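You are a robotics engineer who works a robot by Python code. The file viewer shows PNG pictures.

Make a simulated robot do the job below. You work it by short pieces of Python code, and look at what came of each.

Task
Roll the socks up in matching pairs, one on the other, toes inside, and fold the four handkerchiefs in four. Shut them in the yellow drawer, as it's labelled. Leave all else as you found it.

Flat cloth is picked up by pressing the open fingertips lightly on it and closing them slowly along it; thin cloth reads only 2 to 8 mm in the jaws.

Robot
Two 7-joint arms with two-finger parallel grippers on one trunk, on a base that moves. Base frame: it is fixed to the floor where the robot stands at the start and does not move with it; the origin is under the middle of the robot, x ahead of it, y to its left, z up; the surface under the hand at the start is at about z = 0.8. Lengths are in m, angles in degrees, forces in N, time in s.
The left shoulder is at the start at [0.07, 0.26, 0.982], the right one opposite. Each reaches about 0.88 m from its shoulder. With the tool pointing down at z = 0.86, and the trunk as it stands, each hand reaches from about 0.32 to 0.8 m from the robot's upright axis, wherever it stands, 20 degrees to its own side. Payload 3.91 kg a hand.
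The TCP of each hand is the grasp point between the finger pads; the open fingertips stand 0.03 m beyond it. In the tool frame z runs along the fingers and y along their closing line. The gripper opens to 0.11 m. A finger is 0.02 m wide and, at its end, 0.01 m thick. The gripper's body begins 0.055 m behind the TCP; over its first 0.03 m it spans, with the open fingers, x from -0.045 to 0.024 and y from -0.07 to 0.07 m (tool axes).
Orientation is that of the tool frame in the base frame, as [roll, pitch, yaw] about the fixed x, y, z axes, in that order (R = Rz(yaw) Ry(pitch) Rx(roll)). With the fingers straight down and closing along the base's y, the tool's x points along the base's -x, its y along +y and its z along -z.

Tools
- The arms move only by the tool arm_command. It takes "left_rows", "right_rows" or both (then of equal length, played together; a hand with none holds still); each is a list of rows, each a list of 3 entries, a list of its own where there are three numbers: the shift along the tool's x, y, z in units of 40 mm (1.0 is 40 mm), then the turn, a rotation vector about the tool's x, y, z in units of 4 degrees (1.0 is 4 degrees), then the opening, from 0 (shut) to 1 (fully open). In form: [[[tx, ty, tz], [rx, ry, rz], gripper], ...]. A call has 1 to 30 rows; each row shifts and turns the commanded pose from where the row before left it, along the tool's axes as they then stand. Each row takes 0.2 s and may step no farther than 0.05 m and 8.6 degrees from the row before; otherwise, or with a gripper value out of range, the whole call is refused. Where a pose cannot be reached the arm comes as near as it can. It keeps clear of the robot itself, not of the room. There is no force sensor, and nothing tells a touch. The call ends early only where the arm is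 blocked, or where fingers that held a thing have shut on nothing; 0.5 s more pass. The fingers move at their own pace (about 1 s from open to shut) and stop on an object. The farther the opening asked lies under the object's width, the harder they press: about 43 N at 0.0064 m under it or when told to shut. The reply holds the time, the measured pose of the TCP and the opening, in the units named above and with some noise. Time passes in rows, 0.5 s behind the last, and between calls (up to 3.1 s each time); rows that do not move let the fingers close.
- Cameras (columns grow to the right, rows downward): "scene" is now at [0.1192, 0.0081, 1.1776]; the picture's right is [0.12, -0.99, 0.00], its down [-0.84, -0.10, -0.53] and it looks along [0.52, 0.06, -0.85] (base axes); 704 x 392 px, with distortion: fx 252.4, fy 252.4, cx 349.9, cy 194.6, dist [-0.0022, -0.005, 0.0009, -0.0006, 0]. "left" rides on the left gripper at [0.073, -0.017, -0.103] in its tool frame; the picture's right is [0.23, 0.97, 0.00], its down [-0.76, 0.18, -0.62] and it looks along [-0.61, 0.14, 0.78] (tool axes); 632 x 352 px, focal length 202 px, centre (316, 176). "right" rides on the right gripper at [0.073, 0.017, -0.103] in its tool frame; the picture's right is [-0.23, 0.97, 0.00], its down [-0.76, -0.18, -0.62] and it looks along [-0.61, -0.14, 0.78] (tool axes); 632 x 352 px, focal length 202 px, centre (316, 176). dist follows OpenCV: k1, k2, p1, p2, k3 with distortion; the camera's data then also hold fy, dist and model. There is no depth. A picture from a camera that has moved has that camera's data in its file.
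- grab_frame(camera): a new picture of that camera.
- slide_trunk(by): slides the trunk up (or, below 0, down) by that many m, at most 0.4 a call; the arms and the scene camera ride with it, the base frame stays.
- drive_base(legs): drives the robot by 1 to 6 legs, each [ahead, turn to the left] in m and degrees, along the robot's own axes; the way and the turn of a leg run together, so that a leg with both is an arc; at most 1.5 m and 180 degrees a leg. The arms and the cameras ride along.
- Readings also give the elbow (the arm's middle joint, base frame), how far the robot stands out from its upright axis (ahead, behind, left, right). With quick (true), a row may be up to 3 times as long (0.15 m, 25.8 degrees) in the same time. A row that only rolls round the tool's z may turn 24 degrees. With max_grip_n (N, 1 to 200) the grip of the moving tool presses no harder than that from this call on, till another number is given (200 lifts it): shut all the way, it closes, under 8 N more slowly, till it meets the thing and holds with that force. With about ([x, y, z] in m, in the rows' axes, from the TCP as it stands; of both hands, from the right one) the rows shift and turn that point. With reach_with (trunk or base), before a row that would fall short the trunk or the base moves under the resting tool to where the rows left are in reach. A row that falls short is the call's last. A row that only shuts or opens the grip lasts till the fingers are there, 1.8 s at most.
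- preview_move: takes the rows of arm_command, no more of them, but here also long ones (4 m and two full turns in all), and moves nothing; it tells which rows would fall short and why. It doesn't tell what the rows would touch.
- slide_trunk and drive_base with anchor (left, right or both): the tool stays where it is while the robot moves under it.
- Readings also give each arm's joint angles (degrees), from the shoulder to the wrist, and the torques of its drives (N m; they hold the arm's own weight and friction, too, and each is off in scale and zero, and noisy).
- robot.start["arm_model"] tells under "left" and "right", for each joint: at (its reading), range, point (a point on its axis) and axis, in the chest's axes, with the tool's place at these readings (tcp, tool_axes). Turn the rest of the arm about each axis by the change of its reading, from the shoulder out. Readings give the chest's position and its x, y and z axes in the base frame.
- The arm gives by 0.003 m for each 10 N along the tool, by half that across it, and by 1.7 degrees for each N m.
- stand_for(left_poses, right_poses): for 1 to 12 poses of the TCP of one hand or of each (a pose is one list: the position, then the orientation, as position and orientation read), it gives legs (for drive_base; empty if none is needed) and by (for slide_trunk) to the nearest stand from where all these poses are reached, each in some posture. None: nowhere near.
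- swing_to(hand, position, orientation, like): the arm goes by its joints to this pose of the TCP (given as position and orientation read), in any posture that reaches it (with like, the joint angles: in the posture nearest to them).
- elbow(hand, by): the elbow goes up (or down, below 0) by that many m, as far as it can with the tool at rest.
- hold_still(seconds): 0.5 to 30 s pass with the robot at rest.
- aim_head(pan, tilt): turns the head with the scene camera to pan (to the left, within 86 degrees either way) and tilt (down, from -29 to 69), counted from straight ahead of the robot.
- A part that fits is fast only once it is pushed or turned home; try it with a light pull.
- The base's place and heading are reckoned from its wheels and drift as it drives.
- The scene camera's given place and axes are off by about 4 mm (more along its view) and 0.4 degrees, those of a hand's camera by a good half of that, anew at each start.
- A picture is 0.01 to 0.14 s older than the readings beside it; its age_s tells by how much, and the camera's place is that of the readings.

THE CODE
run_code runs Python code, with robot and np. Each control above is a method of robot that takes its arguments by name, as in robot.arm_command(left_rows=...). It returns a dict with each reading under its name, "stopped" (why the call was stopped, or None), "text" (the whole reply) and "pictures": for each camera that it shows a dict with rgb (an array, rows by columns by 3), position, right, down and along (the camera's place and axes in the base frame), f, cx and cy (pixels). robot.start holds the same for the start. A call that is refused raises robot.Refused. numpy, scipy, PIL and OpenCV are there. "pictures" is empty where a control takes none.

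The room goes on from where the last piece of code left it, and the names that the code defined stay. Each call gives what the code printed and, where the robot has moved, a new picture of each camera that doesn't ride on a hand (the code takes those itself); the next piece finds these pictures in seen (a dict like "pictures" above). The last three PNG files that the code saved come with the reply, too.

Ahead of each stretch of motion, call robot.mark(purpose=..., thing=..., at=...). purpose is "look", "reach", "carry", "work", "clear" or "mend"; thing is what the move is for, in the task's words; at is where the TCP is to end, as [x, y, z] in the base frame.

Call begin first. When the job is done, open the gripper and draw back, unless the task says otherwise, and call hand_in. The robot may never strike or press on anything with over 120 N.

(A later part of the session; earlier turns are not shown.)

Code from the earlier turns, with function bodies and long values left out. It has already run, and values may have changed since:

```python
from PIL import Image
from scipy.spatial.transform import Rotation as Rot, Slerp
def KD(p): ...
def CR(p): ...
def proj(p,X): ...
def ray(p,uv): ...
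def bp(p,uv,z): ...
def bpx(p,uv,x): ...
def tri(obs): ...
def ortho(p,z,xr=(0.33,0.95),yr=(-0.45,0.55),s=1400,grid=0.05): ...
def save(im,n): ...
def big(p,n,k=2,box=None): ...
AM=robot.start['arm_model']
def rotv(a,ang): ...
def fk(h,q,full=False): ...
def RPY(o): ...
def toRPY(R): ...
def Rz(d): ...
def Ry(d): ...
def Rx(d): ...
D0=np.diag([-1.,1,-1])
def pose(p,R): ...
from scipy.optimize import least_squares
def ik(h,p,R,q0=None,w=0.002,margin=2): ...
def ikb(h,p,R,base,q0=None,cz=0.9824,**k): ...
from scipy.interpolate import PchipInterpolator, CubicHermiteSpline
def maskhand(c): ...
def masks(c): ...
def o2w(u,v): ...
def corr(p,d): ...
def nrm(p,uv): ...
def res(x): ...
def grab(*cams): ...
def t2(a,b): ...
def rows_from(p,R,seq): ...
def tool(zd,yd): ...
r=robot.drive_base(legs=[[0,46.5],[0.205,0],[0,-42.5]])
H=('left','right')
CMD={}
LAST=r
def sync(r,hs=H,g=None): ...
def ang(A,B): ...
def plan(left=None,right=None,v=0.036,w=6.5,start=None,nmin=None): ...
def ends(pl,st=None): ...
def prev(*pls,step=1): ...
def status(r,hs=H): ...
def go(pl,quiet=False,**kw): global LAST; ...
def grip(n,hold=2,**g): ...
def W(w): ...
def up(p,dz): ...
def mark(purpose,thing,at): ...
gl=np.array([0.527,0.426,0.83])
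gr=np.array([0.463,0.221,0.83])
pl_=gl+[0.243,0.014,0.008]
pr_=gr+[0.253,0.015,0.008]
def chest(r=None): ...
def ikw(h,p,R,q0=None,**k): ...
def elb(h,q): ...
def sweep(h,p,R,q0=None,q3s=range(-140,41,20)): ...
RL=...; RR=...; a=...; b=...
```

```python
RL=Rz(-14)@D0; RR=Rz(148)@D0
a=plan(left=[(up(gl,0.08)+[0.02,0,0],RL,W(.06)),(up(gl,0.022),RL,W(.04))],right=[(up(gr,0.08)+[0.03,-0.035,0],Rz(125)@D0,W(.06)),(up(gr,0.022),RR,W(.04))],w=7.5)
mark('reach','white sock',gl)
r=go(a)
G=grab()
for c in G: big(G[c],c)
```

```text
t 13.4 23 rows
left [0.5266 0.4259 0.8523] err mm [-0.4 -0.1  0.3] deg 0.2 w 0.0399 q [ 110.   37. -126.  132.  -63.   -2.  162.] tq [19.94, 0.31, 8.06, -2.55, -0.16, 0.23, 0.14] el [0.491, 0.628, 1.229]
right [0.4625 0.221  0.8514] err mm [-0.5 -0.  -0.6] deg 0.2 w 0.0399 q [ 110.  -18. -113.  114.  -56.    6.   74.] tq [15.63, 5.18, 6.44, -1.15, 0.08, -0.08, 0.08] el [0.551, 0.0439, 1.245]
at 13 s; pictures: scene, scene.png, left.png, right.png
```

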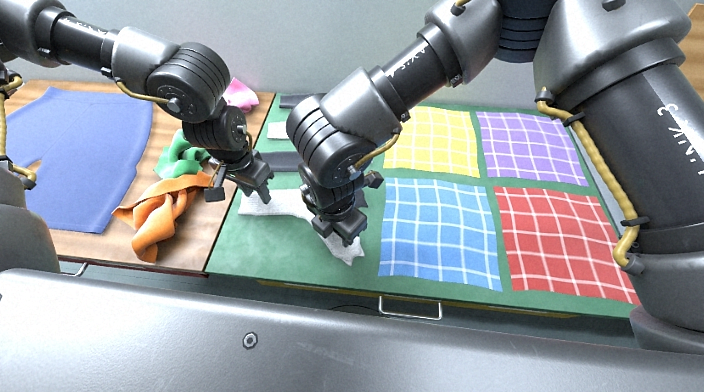

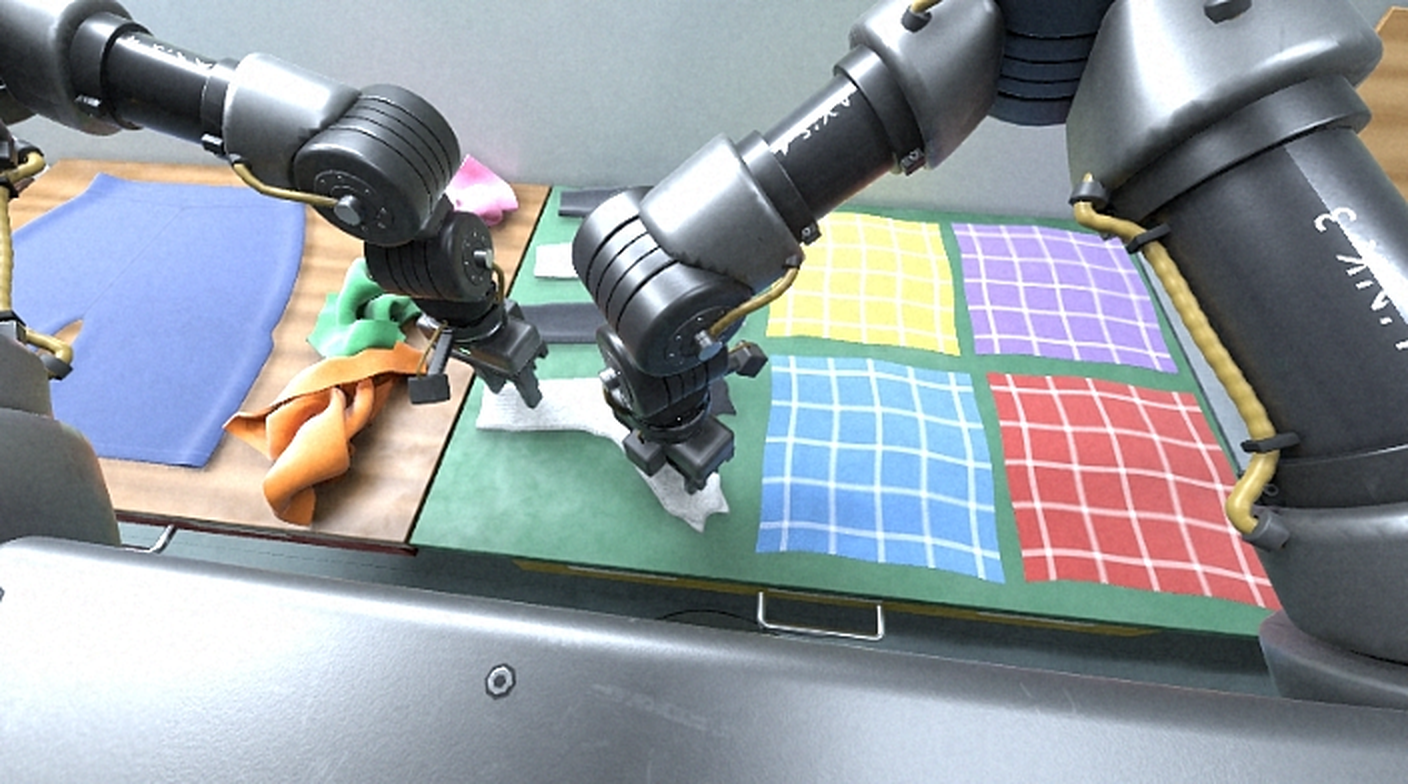

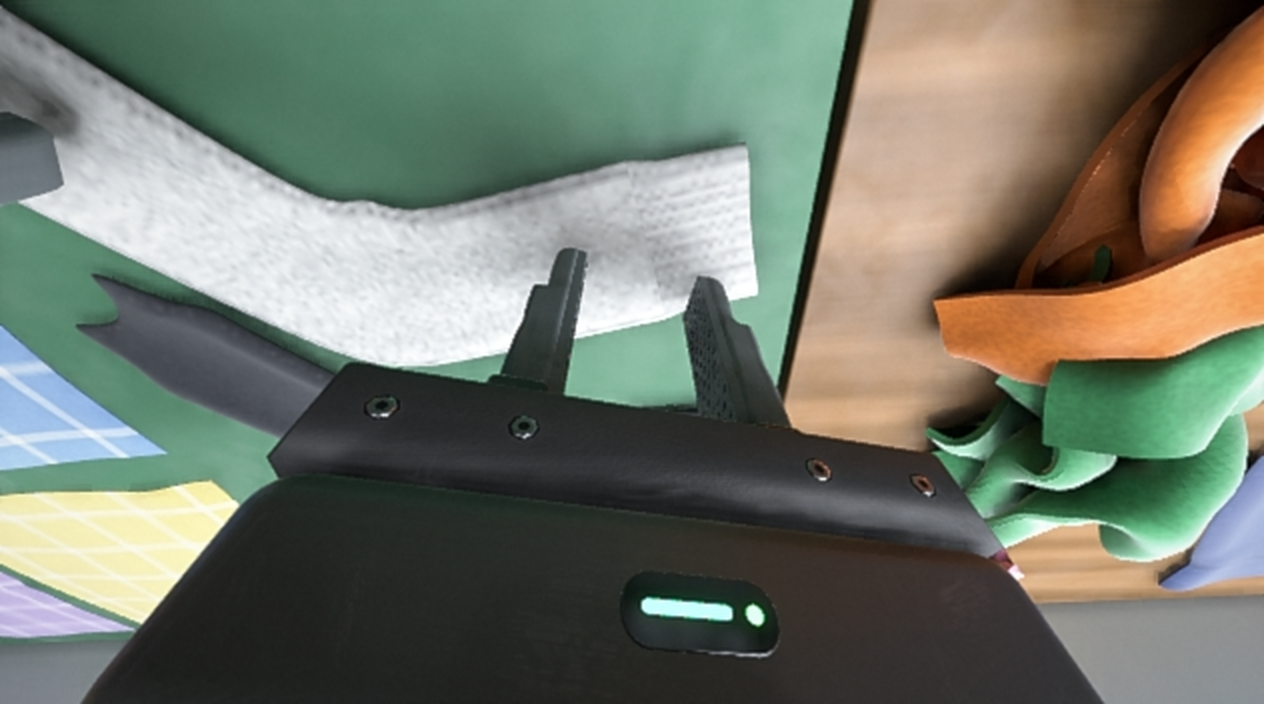

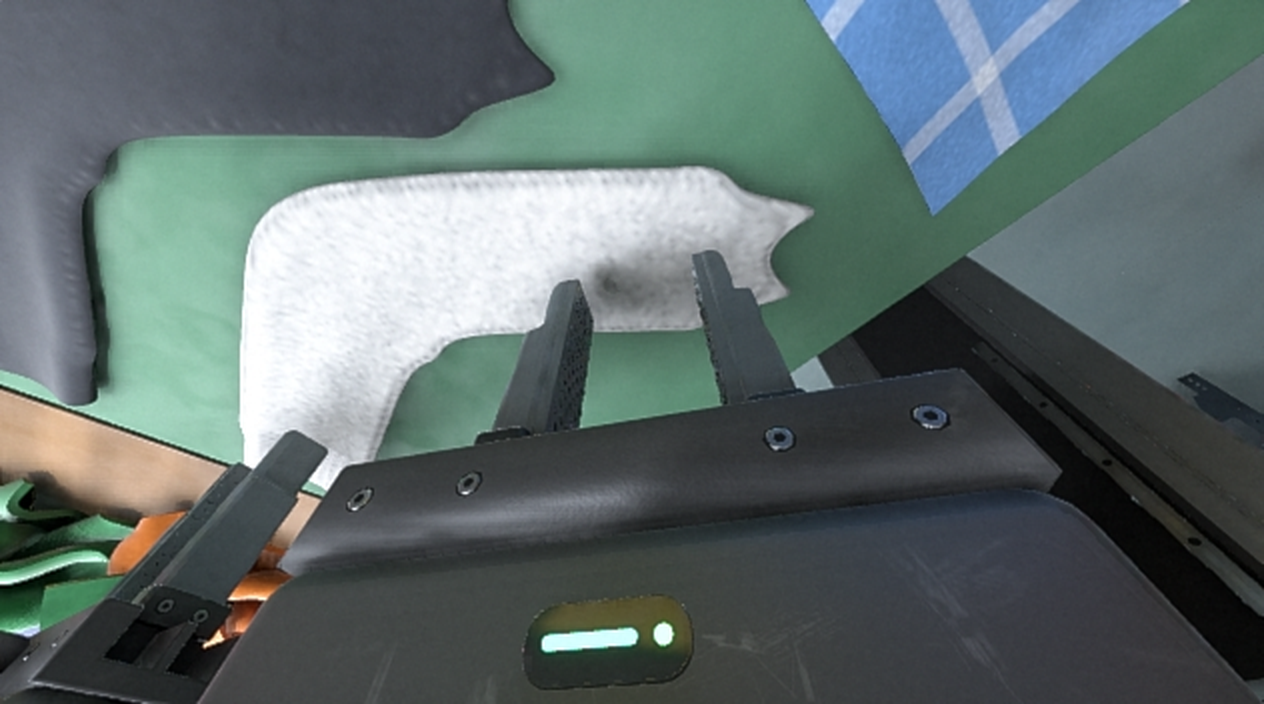

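```python
def jac(h,q):
    t,T,pts,ax=fk(h,q,True); c,B=chest(); return B@np.cross(ax,t-pts).T
def force(h,r0,r1):
    J=jac(h,r1[h+'_joint angles']); dt=np.array(r1[h+'_joint torques'])-np.array(r0[h+'_joint torques'])
    return -np.linalg.lstsq(J.T,dt,rcond=None)[0]
r0=r
r=go(plan(left=[(gl,RL,W(.04))],right=[(gr,RR,W(.04))],nmin=5))
for h in H: print(force(h,r0,r))
def hands(G,k=3,box=(120,30,520,250)):
    ims=[np.array(Image.fromarray(G[c]['rgb']).crop(box).resize(((box[2]-box[0])*k,(box[3]-box[1])*k),Image.LANCZOS)) for c in H if c in G]
    save(np.vstack(ims),'hands')
G=grab('left','right'); hands(G)
```

```text
t 14.7 5 rows
left [0.5269 0.4259 0.8324] err mm [-0.1 -0.1  2.4] deg 0.2 w 0.0399 q [ 107.   37. -126.  131.  -62.   -5.  161.] tq [17.27, 0.53, 6.66, -2.41, 0.1, 0.21, 0.07] el [0.497, 0.627, 1.212]
right [0.4622 0.2205 0.8322] err mm [-0.8 -0.5  2.2] deg 0.2 w 0.0399 q [ 108.  -18. -115.  113.  -56.    4.   73.] tq [14.1, 2.39, 5.58, -0.52, 0.3, 0.13, 0.04] el [0.555, 0.048, 1.229]
[0.3742 0.3452 7.6345]
[ 2.3862 -1.002   6.2871]
at 15 s; pictures: scene, hands.png
```

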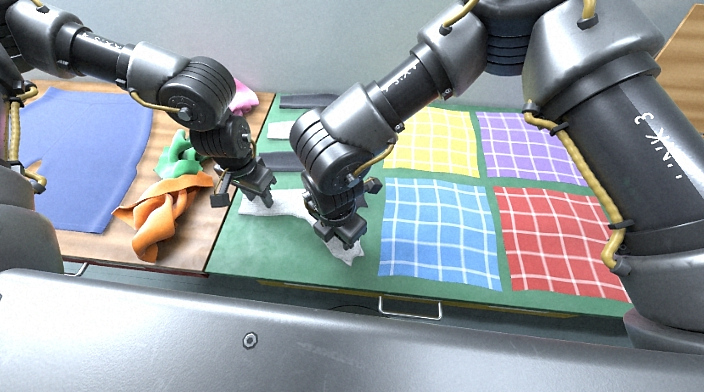

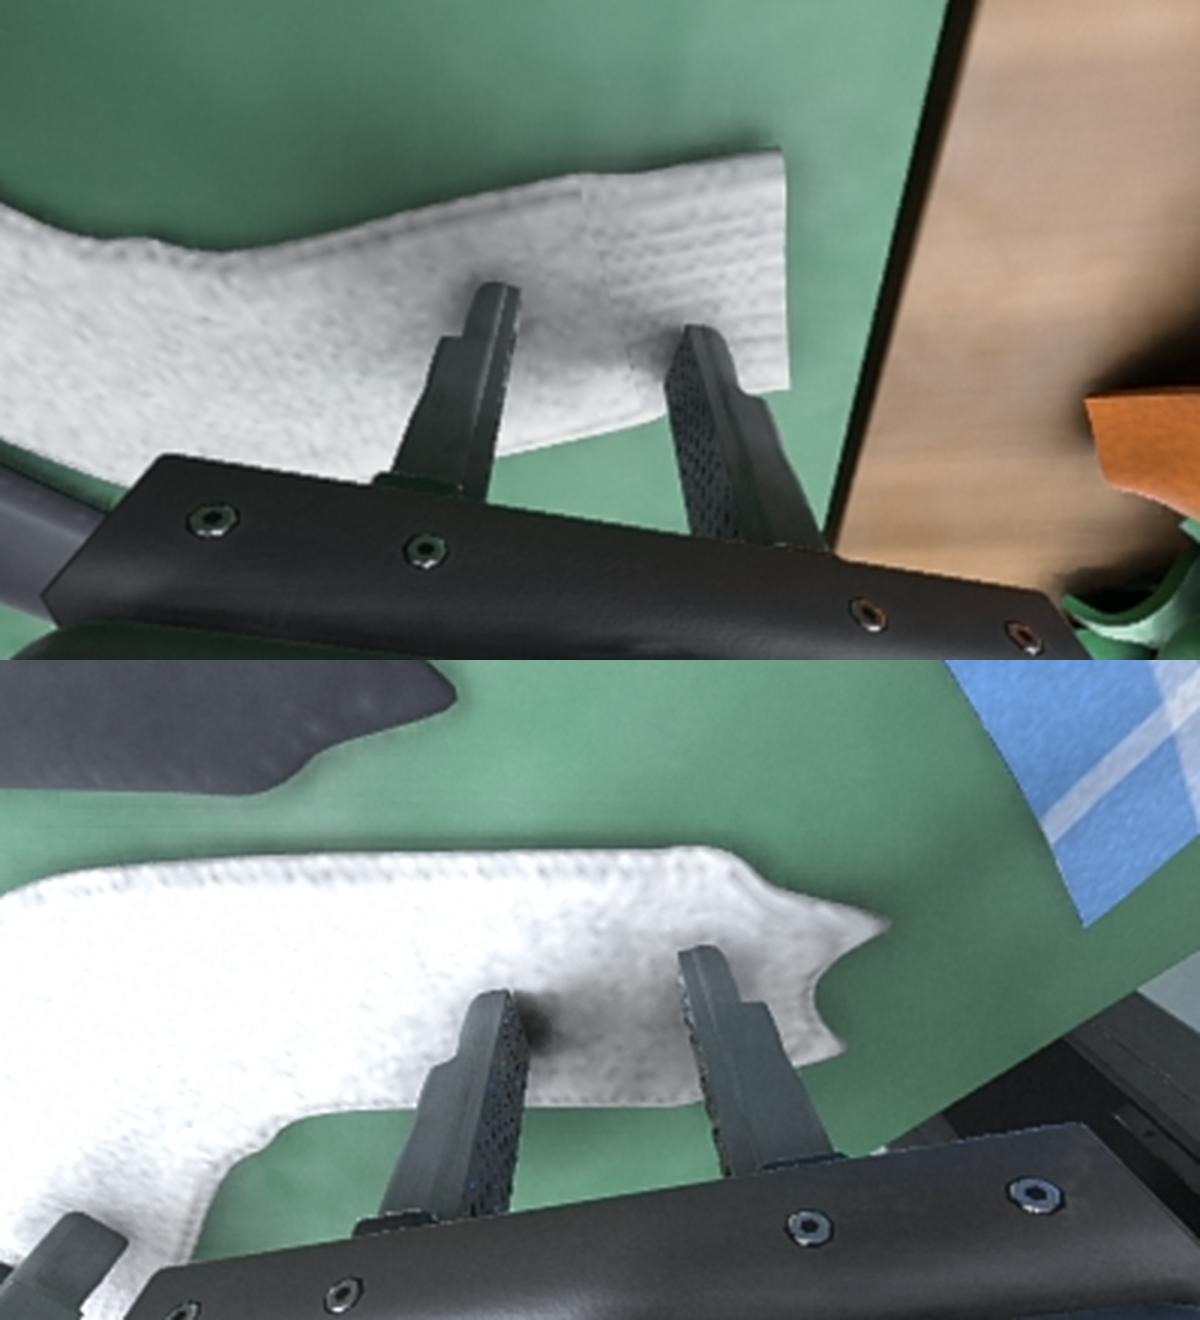

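```python
mark('work','white sock',gl)
r=go(grip(8,2,left=0,right=0))
for h in H: print(force(h,r0,r))
G=grab('left','right'); hands(G)
```

```text
t 18.4 10 rows
left [0.5267 0.4245 0.8325] err mm [-0.3 -1.5  2.5] deg 0.1 w 0.003 q [ 107.   37. -126.  131.  -62.   -5.  162.] tq [17.63, 0.69, 5.49, -2.25, -0.64, 0.01, 0.08] el [0.497, 0.628, 1.211]
right [0.4621 0.2212 0.8322] err mm [-0.9  0.2  2.2] deg 0.2 w 0.0033 q [ 108.  -18. -115.  113.  -55.    4.   74.] tq [14.17, 2.99, 3.86, 0.01, -0.31, 0.46, 0.04] el [0.555, 0.047, 1.228]
[ 0.9633 -2.4341  6.7967]
[1.3484 2.2184 7.5768]
at 18 s; pictures: scene, hands.png
```

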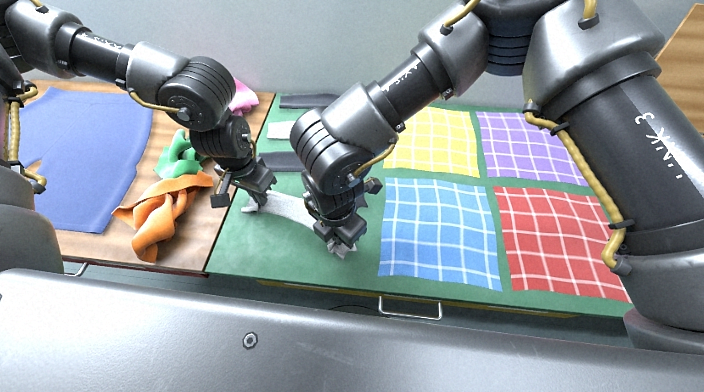

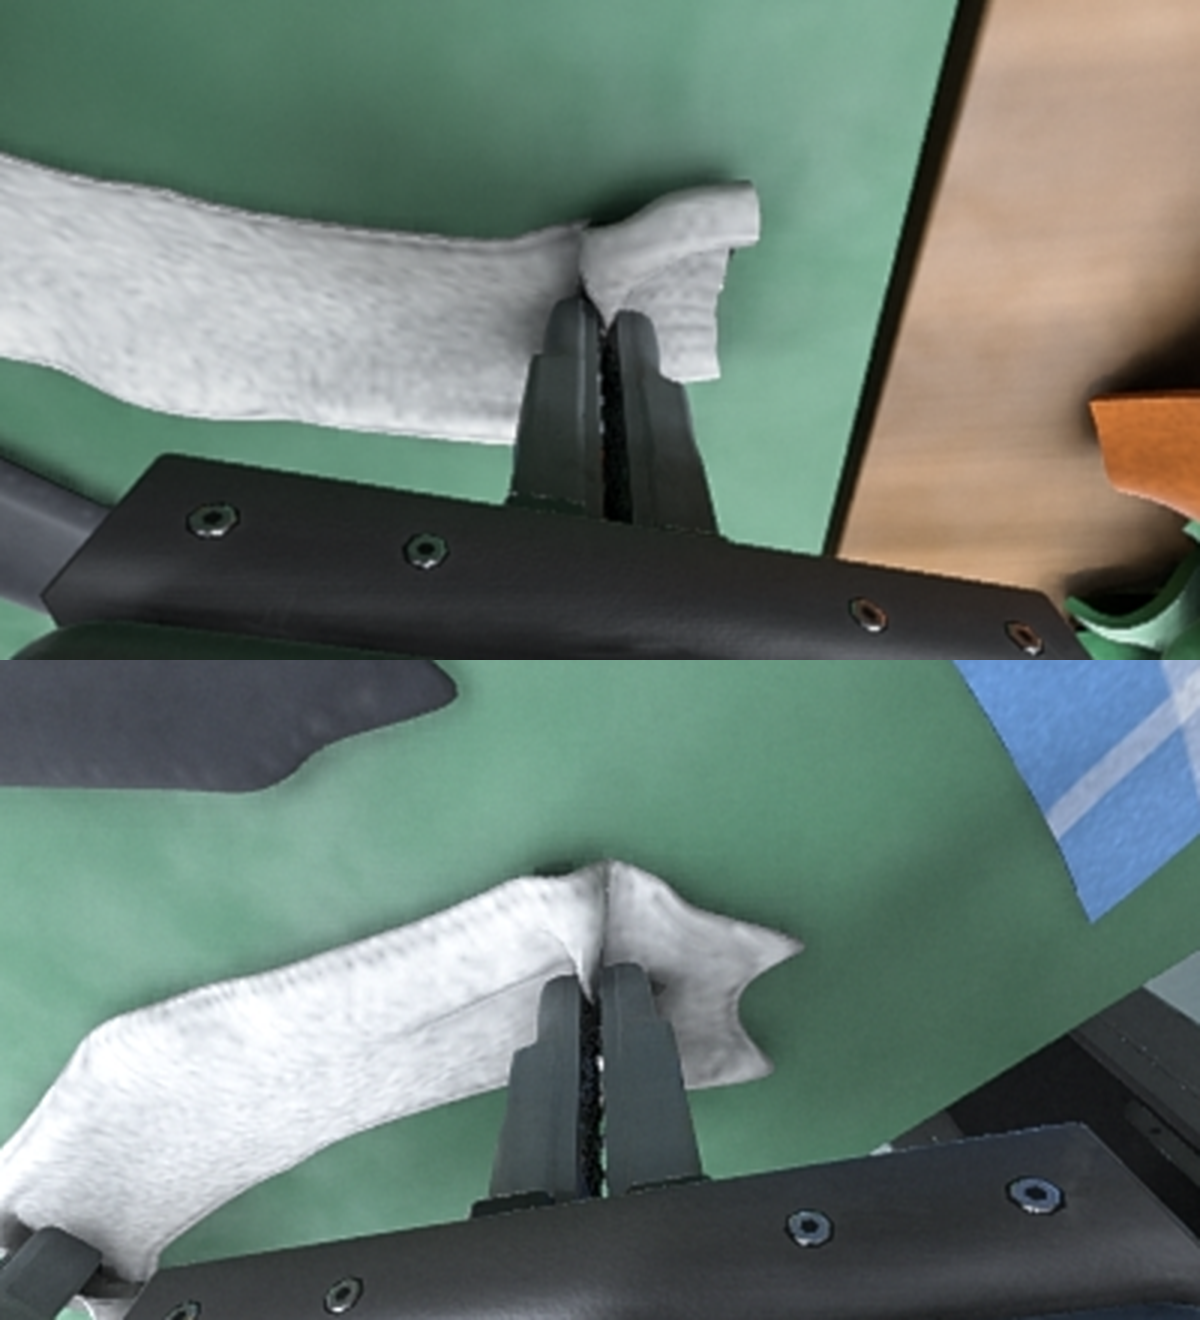

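```python
tl=np.array([0.766,0.422,0.84]); tr=np.array([0.7255,0.2515,0.84])
RR2=Ry(-8)@RR
mark('carry','white sock',tl)
a=plan(left=[(gl+[0.005,-0.01,0.045],RL,0),(gl+[0.07,-0.01,0.075],RL,0),(tl+[0.025,0,0.055],RL,0)],right=[(gr+[0.012,0.01,0.045],RR,0),(gr+[0.08,0.018,0.075],RR,0),(tr+[0.025,0,0.055],RR2,0)])
prev(a)
r=go(a)
G=grab()
for c in G: big(G[c],c)
```

```text
11 rows: every row is in reach
t 21.3 11 rows
left [0.791  0.4218 0.8952] err mm [ 0.  -0.2  0.2] deg 0.2 w 0.003 q [ 106.   13. -129.   59.  -66.   30.  120.] tq [29.47, 2.22, 6.81, -5.03, -0.16, 0.08, 0.12] el [0.56, 0.488, 1.216]
right [0.75   0.2514 0.8954] err mm [-0.5 -0.1  0.4] deg 0.2 w 0.003 q [ 105.  -23. -128.   49.  -62.   31.   22.] tq [22.23, 4.41, 3.66, -4.57, 0.03, -0.17, 0.01] el [0.548, 0.071, 1.205]
at 21 s; pictures: scene, scene.png, left.png, right.png
```

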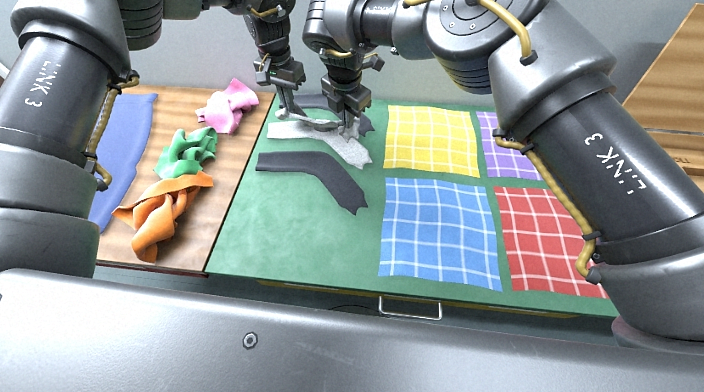

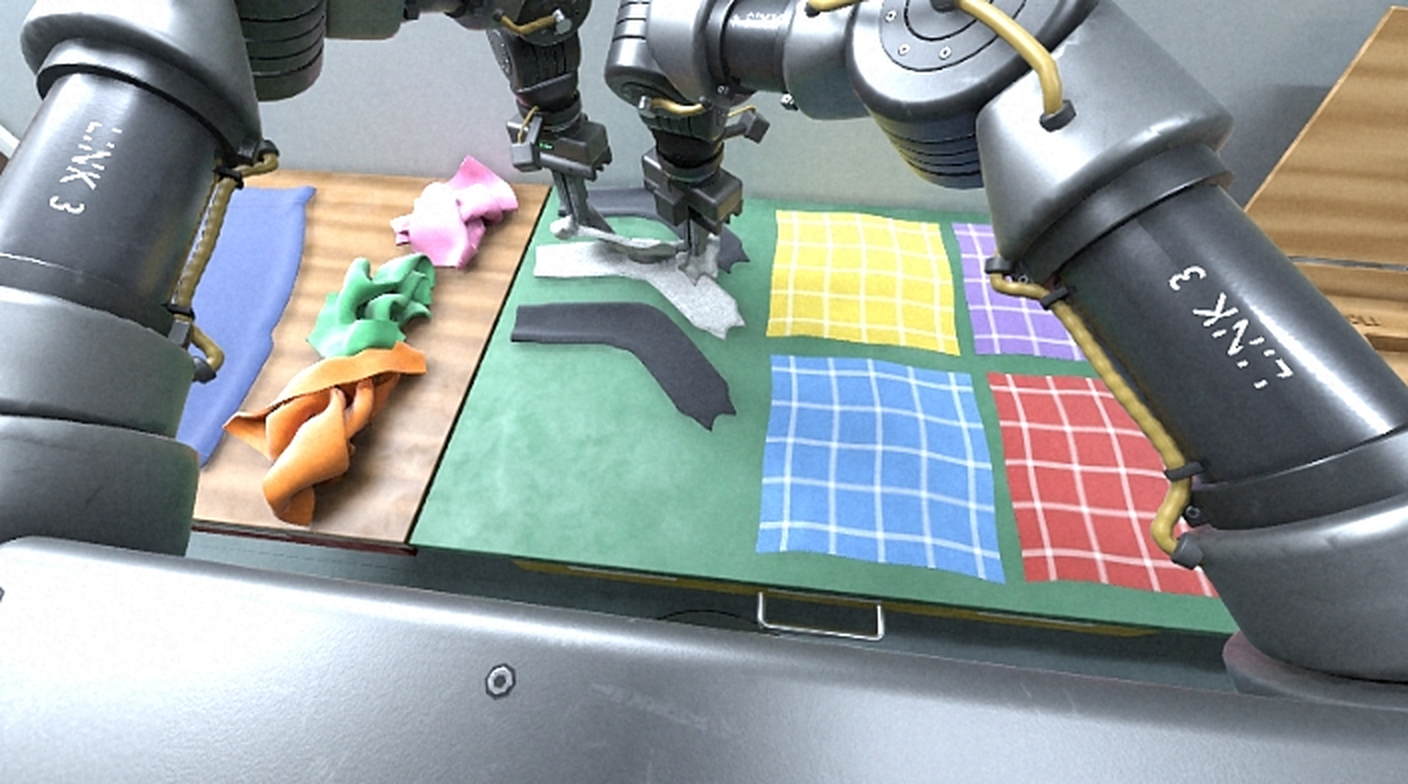

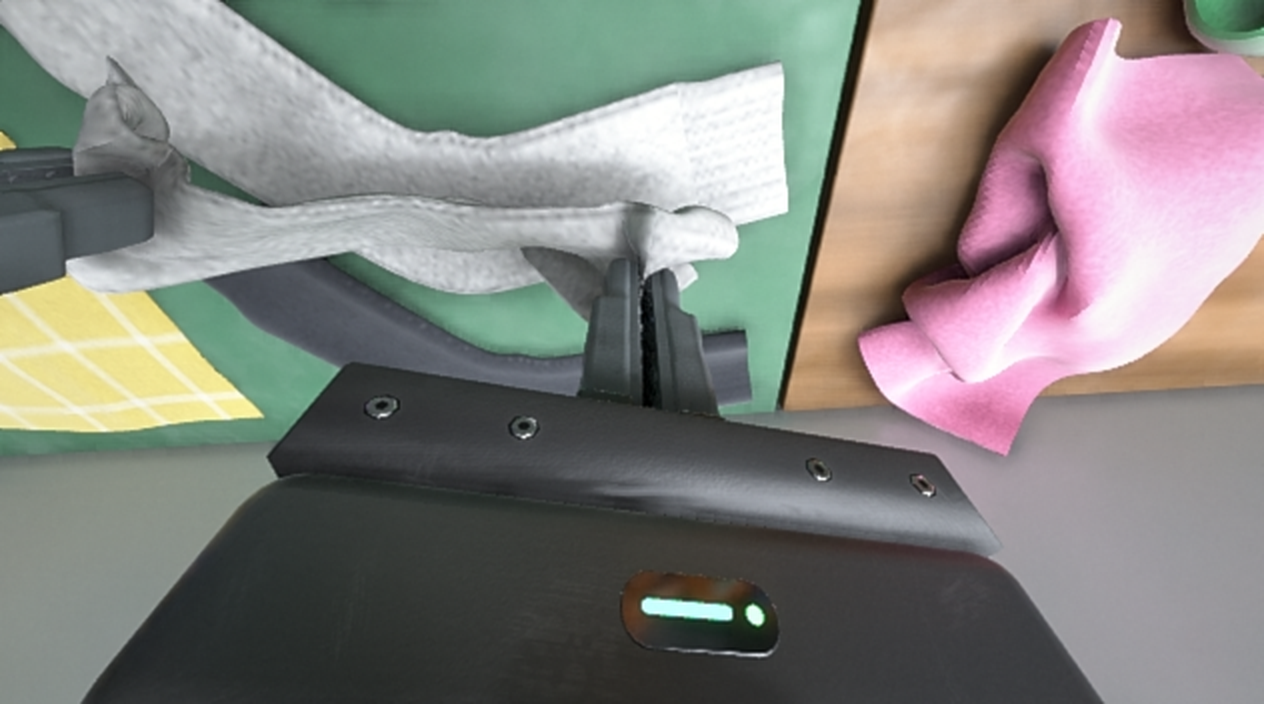

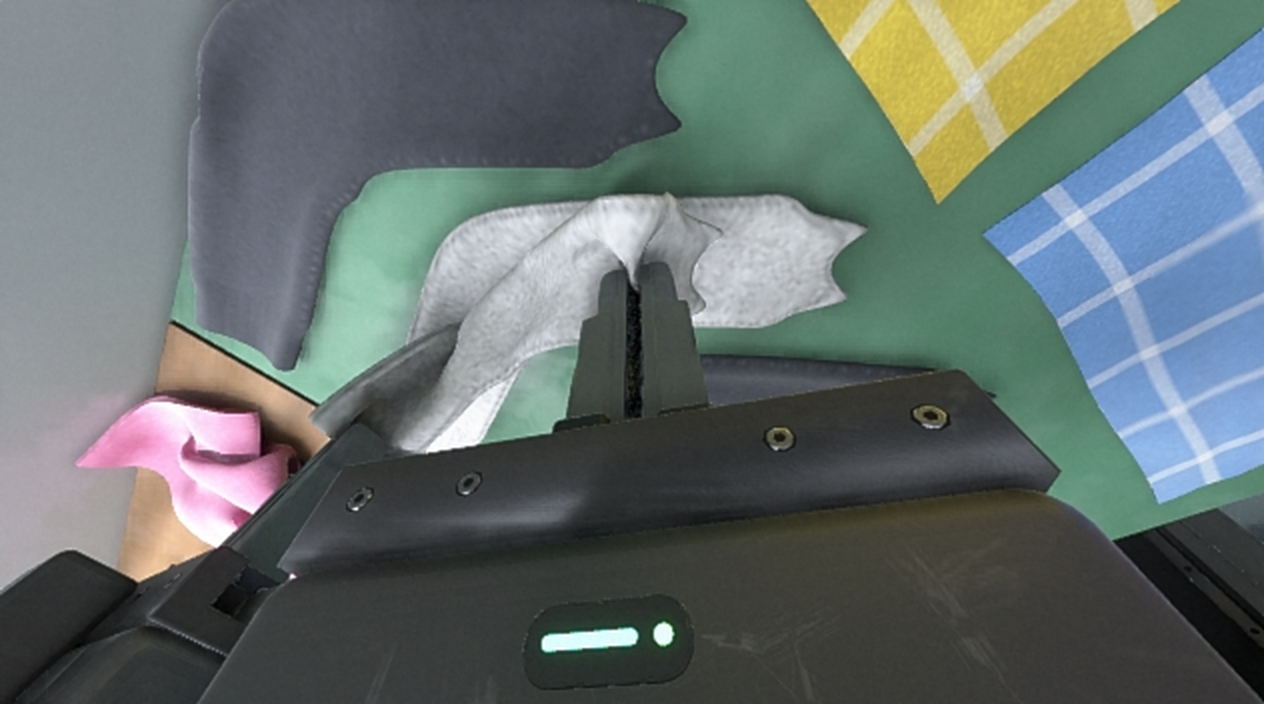

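```python
RR3=Ry(-25)@RR; RL3=Ry(-12)@RL
a=plan(left=[(tl+[0.07,0,0.062],RL3,0),(tl+[0.045,0.004,0.038],RL3,0),(tl+[0.008,0.008,0.022],RL,0),(tl,RL,0)],
       right=[(tr+[0.068,0,0.06],RR3,0),(tr+[0.04,-0.006,0.038],Ry(-15)@RR,0),(tr+[-0.004,-0.012,0.026],Ry(-3)@RR,0),(tr,RR,0)],v=0.02)
t=prev(a)
if 'every row' in t:
    r=go(a)
    G=grab()
    big(G['scene'],'scene',5,(230,70,410,200)); big(G['left'],'left'); big(G['right'],'right')
```

```text
10 rows: every row is in reach
t 23.8 10 rows
left [0.7658 0.4216 0.8405] err mm [-0.2 -0.4  0.5] deg 0.2 w 0.003 q [ 100.   18. -122.   67.  -66.   19.  123.] tq [27.23, 2.06, 7.78, -4.08, -0.1, 0.02, 0.12] el [0.558, 0.519, 1.181]
right [0.7246 0.2489 0.8421] err mm [-0.9 -2.6  2.1] deg 0.3 w 0.003 q [  98.  -24. -128.   45.  -64.   34.   19.] tq [21.45, 2.52, 3.79, -4.28, 0.04, -0.07, 0.07] el [0.552, 0.076, 1.164]
at 24 s; pictures: scene, scene.png, left.png, right.png
```

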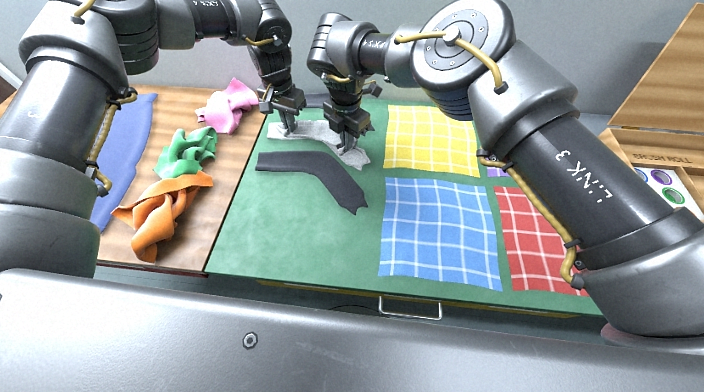

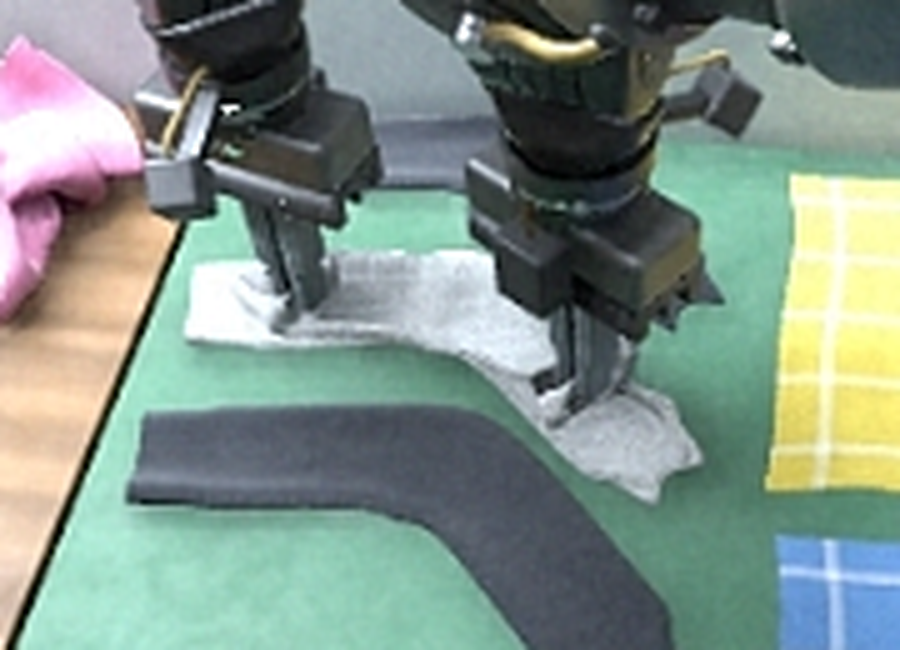

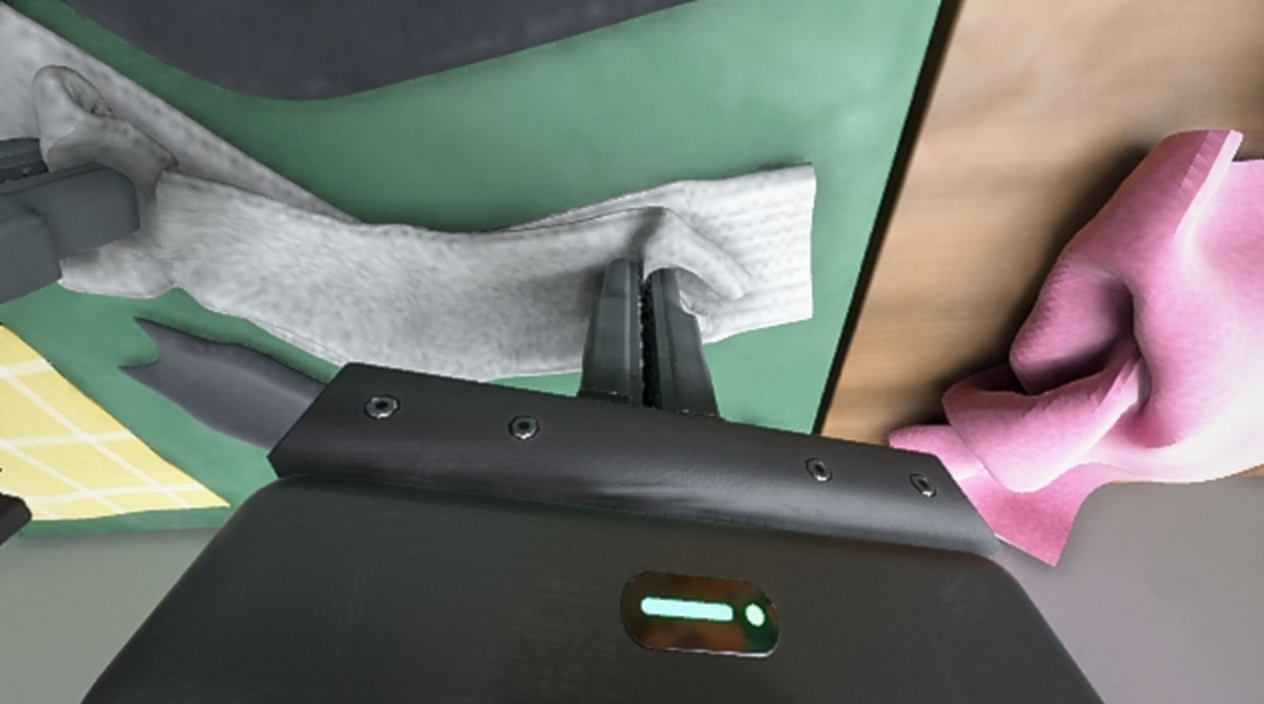

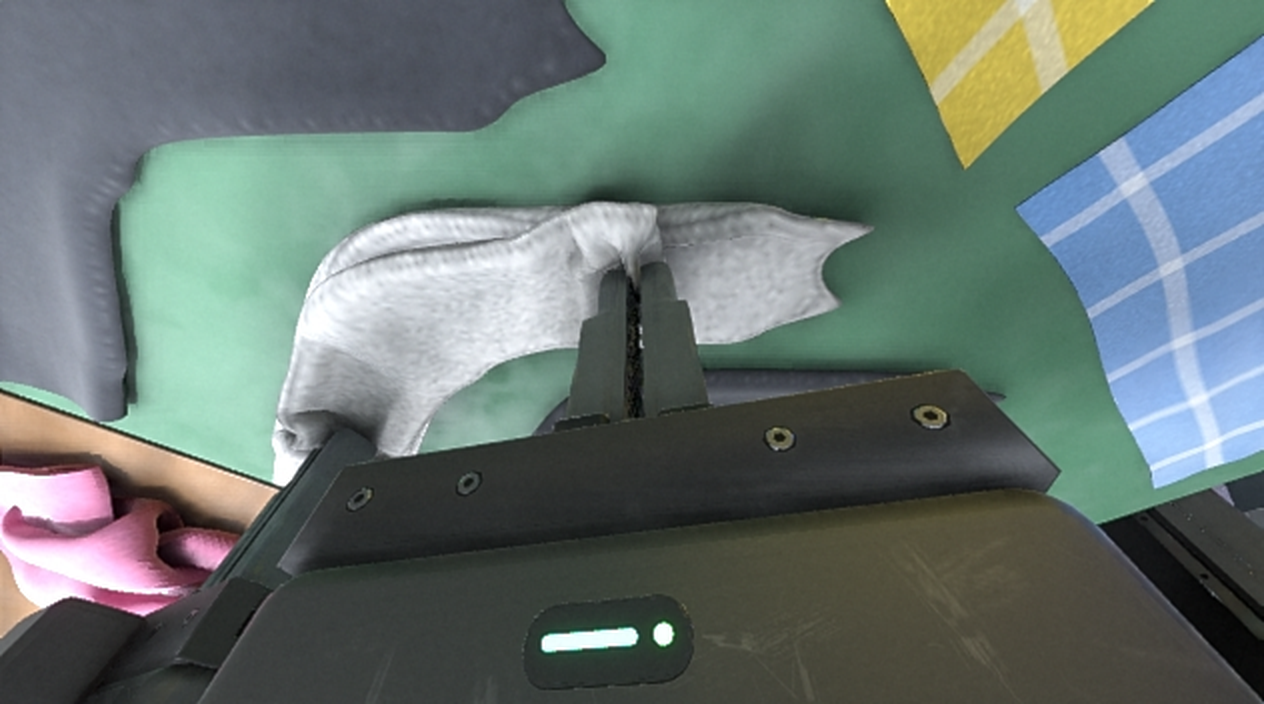

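```python
yL=np.array([0.1,0.995,0]); yR=np.array([-0.6,-0.8,0])
mark('clear','white sock',tl+yL*0.02+[0,0,0.06])
a=plan(left=[(tl+yL*0.02+[0,0,-0.002],RL,W(.043))],right=[(tr+yR*0.022+[0,0,-0.002],RR,W(.047))],nmin=5)
b=plan(left=[(tl+yL*0.02+[0,0,0.06],RL,W(.045))],right=[(tr+yR*0.03+[-0.01,0,0.05],RR,W(.05))],start=ends(a))
def cat(*pls): return {h:sum([p[h] for p in pls],[]) for h in pls[0]}
r=go(cat(a,b))
G=grab()
big(G['scene'],'scene',5,(230,70,410,200)); big(G['left'],'left'); big(G['right'],'right')
```

```text
t 26.1 9 rows
left [0.7674 0.4412 0.9005] err mm [-0.6 -0.7  0.5] deg 0.2 w 0.0429 q [ 106.   20. -123.   68.  -70.   24.  121.] tq [27.97, 0.56, 7.56, -4.96, -0.21, 0.2, 0.07] el [0.547, 0.529, 1.221]
right [0.6965 0.2254 0.8926] err mm [-1.  -2.1  2.6] deg 0.4 w 0.0498 q [ 106.  -14. -117.   64.  -68.   26.   25.] tq [21.88, 2.68, 4.99, -3.99, -0.04, 0.06, -0.01] el [0.568, 0.024, 1.217]
at 26 s; pictures: scene, scene.png, left.png, right.png
```

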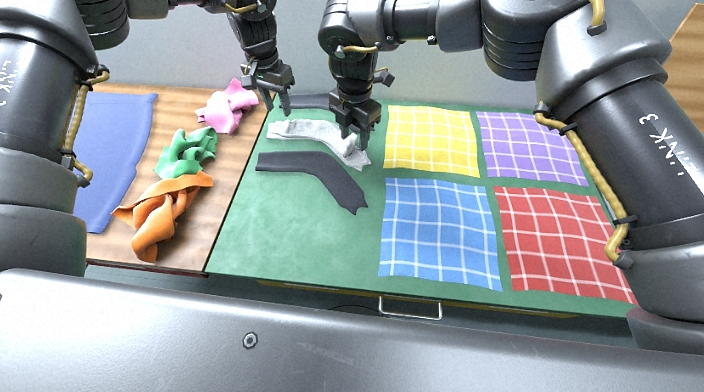

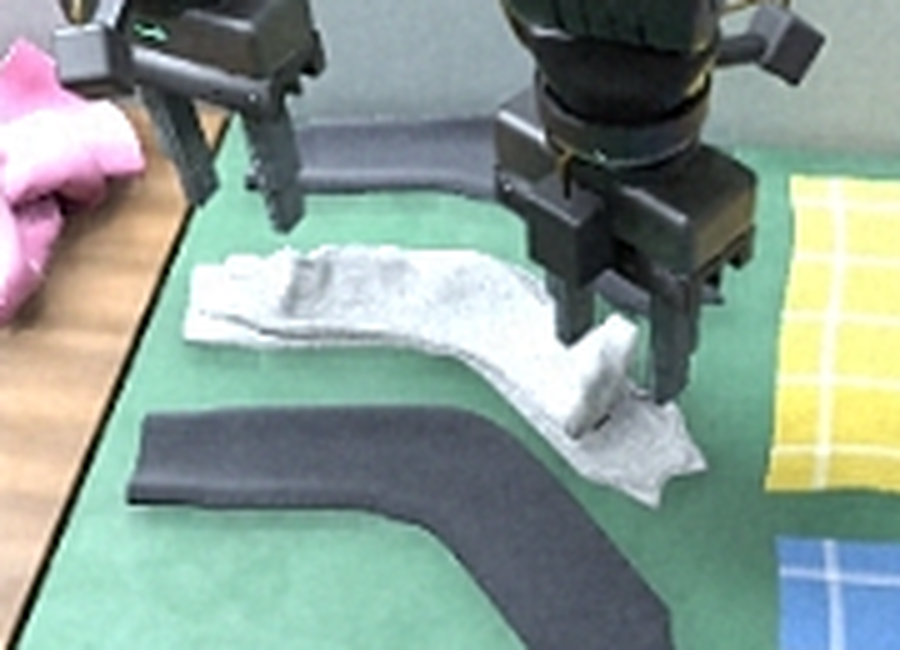

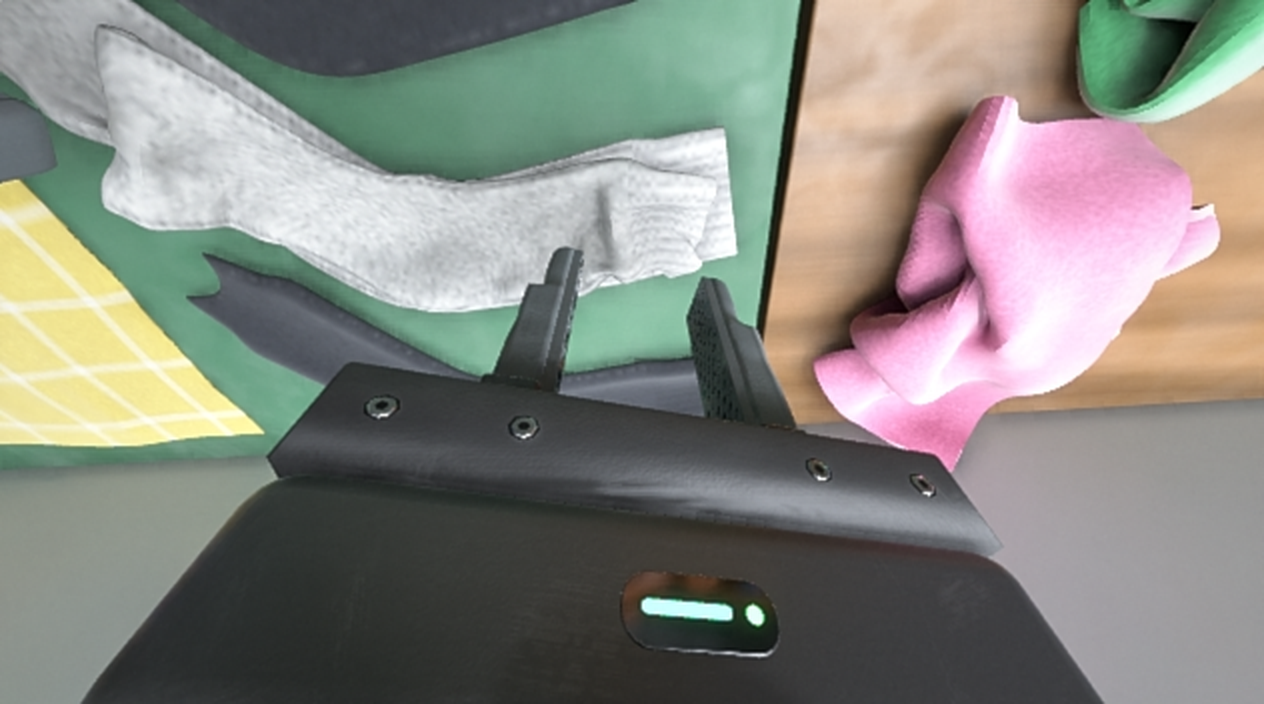

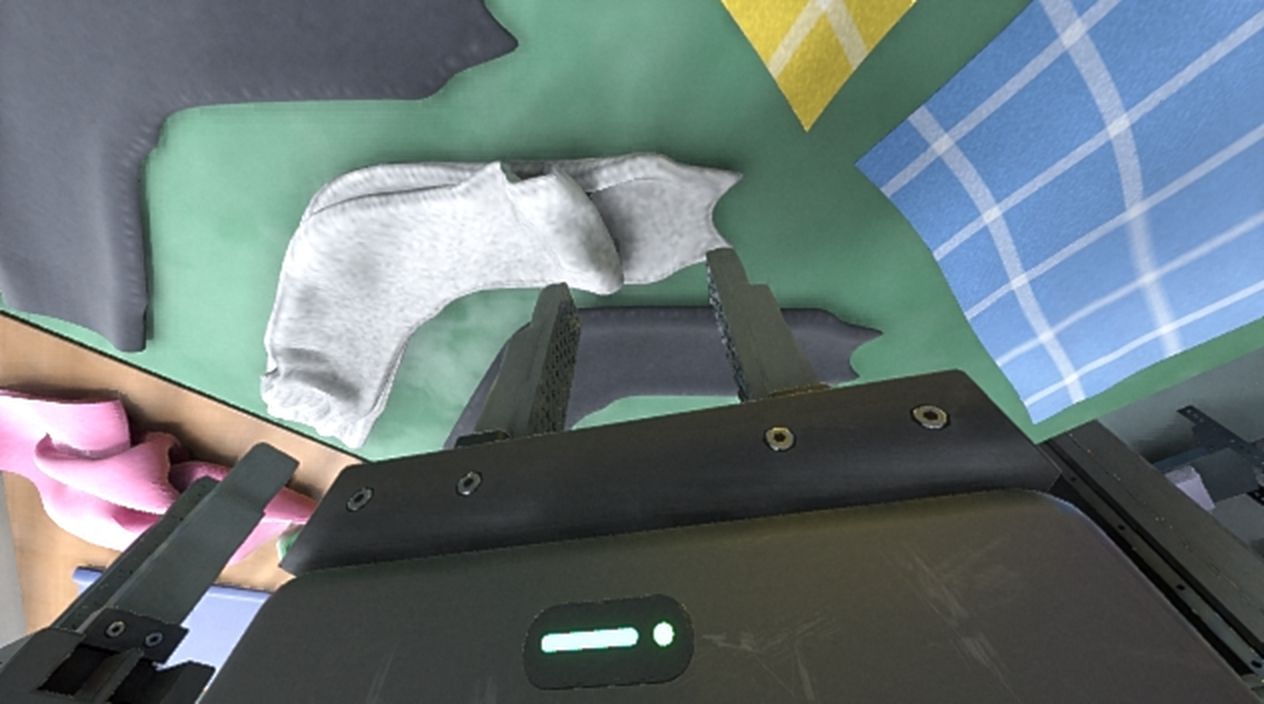

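```python
sync(r)
def o3(G,z,xr,yr,s=2500,cams=('scene','left','right'),grid=0.02,n='o3',ax=1):
    save(np.concatenate([ortho(G[c],z,xr,yr,s,grid) for c in cams],ax),n)
o3(G,0.81,(0.62,0.86),(0.14,0.36),s=2300)
print(tri([(G['left'],(101/2,27/2)),(G['right'],(618/2,290/2))]))
print(tri([(G['left'],(104/2,185/2)),(G['right'],(560/2,170/2))]))
def horiz(hd,el,rho):
    # tool pointing at heading hd, pitched down by el; rho=0 camera down, positive rho turns about -z
    return Rz(hd)@Ry(el)@tool([1,0,0],[0,1,0])@Rz(-rho)
pw=np.array([0.70,0.26,1.0])
sweep('left',pw,horiz(-30,0,120),q0=[64,50,-97,100,40,-41,160],q3s=range(-145,40,20))
```

```text
(array([0.6866, 0.2501, 0.8172]), [5.568443263627447, 2.2944490532931003])
(array([0.7401, 0.2222, 0.8294]), [1.2324081517955796, 0.9929130614499373])
[  95.   27. -145.  126.   77.  -47.  173.] el [0.54 0.58 1.14] res 0.0 bad [7]
[  84.   36. -125.  127.   60.  -46.  171.] el [0.51 0.62 1.08] res 0.0 bad []
[  71.   40. -105.  127.   45.  -45.  169.] el [0.48 0.64 1.03] res 0.0 bad []
[ 58.  41. -85. 127.  31. -44. 167.] el [0.45 0.64 0.97] res 0.0 bad []
[ 45.  38. -65. 127.  17. -44. 165.] el [0.42 0.63 0.92] res 0.0 bad []
[ 32.  31. -45. 127.   1. -43. 163.] el [0.39 0.59 0.86] res 0.0 bad []
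[ 23.  19. -25. 127. -19. -44. 160.] el [0.36 0.52 0.81] res 0.0 bad []
[ 18.   2.  -5. 127. -42. -44. 157.] el [0.35 0.43 0.78] res 0.0 bad []
[ 19. -16.  15. 126. -67. -46. 154.] el [0.35 0.32 0.8 ] res 0.0 bad []
[ 26. -30.  35. 126. -88. -48. 152.] el [0.38 0.24 0.84] res 0.0 bad [2, 5]
at 26 s; pictures: o3.png
```

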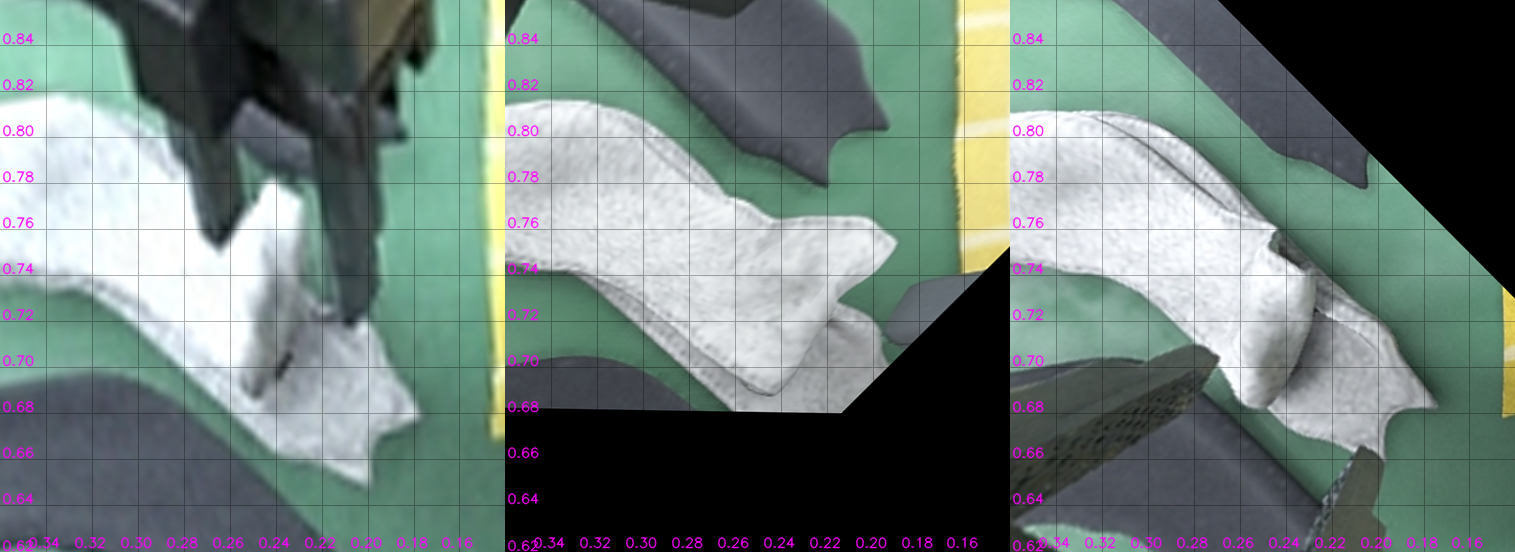

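```python
c,B=chest()
rng=np.random.default_rng(0)
rgL=np.array(AM['left']['range'])
def fkb(h,Q):
    m=AM[h]; n=len(Q); Rm=np.tile(np.eye(3),(n,1,1)); t=np.zeros((n,3)); pts=[]
    for i in range(7):
        a=np.array(m['axis'][i]);a=a/np.linalg.norm(a); p=np.array(m['point'][i]); pts.append(Rm@p+t)
        Ri=Rot.from_rotvec(np.radians(Q[:,i]-m['at'][i])[:,None]*a).as_matrix(); ti=p-Ri@p
        t=np.einsum('nij,nj->ni',Rm,ti)+t; Rm=Rm@Ri
    return Rm@np.array(m['tcp'])+t,Rm@np.array(m['tool_axes']).T,np.array(pts)
Q=rng.uniform(rgL[:,0]+6,rgL[:,1]-6,(1500000,7)); Q[:,6]=0
t,T,pts=fkb('left',Q); t=t@B.T+c; T=B@T; el_=pts[3]@B.T+c
hd=np.degrees(np.arctan2(T[:,1,2],T[:,0,2])); el=np.degrees(-np.arcsin(np.clip(T[:,2,2],-1,1)))
rho=np.degrees(np.arctan2(T[:,2,1],-T[:,2,0])); psi=(-rho+90)%360-90
print(np.degrees(np.arctan2(horiz(-30,10,40)[2,1],-horiz(-30,10,40)[2,0])))
ok=(t[:,0]>0.45)&(t[:,0]<0.82)&(t[:,1]>0.1)&(t[:,1]<0.45)&(t[:,2]>0.84)&(t[:,2]<1.12)&(el_[:,2]>0.92)&(el_[:,1]>0.35)
for e0,e1 in [(-5,10),(15,30),(30,45)]:
  for h0 in range(-100,40,20):
    m=ok&(el>e0)&(el<e1)&(hd>h0)&(hd<h0+20)
    if m.sum():
        i=np.where(m)[0][psi[m].argmax()]; print(e0,h0,m.sum(),round(psi[m].min()),round(psi[m].max()),np.round(t[i],2),np.round(Q[i]))
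```

```text
-40.0
-5 -100 278 -90 270 [0.72 0.31 1.07] [  98.   48. -113.   98.   14.   34.    0.]
-5 -80 184 -90 270 [0.75 0.43 1.1 ] [  95.   62. -103.   97.    7.   30.    0.]
-5 -60 168 -90 270 [0.68 0.42 1.1 ] [ 49.  64. -32. 128. -33. -12.   0.]
-5 -40 178 -89 269 [0.77 0.32 1.06] [ 82.  46. -86. 120.  -7. -47.   0.]
-5 -20 213 -90 270 [0.73 0.23 1.02] [ 105.   15. -136.  124.   42.  -89.    0.]
-5 0 87 -90 270 [0.76 0.35 1.08] [  98.   34. -111.  122.   18.  -94.    0.]
-5 20 9 186 266 [0.81 0.31 1.09] [  76.   20.  -69.  105.  -21. -102.    0.]
15 -100 260 -90 270 [0.63 0.25 1.09] [ 87.  45. -67. 117. -46.  16.   0.]
15 -80 215 -90 269 [0.62 0.41 1.06] [-36. 132.   7. 117.  24.  33.   0.]
15 -60 180 -90 270 [0.75 0.4  0.97] [ 108.   51. -140.  102.   20.   13.    0.]
15 -40 218 -89 270 [0.78 0.35 0.91] [ 79.  48. -99. 109.  -7. -33.   0.]
15 -20 241 -89 269 [0.65 0.1  1.  ] [ 54.   3. -61. 124. -39. -97.   0.]
15 0 143 -90 269 [0.82 0.13 1.08] [  73.   -6.  -60.   85.  -27. -101.    0.]
15 20 39 -88 270 [0.8  0.35 0.87] [  70.   22. -101.   96.   20. -100.    0.]
30 -100 161 -90 269 [0.52 0.12 0.91] [ 100.   20. -125.  132.   -3.  -24.    0.]
30 -80 138 -90 270 [0.71 0.33 1.09] [107.  48. -94. 105. -41.  23.   0.]
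30 -60 124 -90 270 [0.6  0.34 0.9 ] [  85.   61. -104.  135.  -22.  -26.    0.]
30 -40 120 -89 270 [0.79 0.14 1.  ] [ 65.   5. -38.  89. -76. -47.   0.]
30 -20 109 -90 270 [0.79 0.44 0.84] [ 59.  49. -74. 103. -22. -42.   0.]
30 0 72 -87 266 [0.61 0.28 0.84] [  60.   29.  -97.  132.    3. -103.    0.]
30 20 10 -72 213 [0.81 0.21 0.86] [ 61.  -5. -57.  66. -74. -98.   0.]
at 26 s; pictures: none, as the robot has not moved
```

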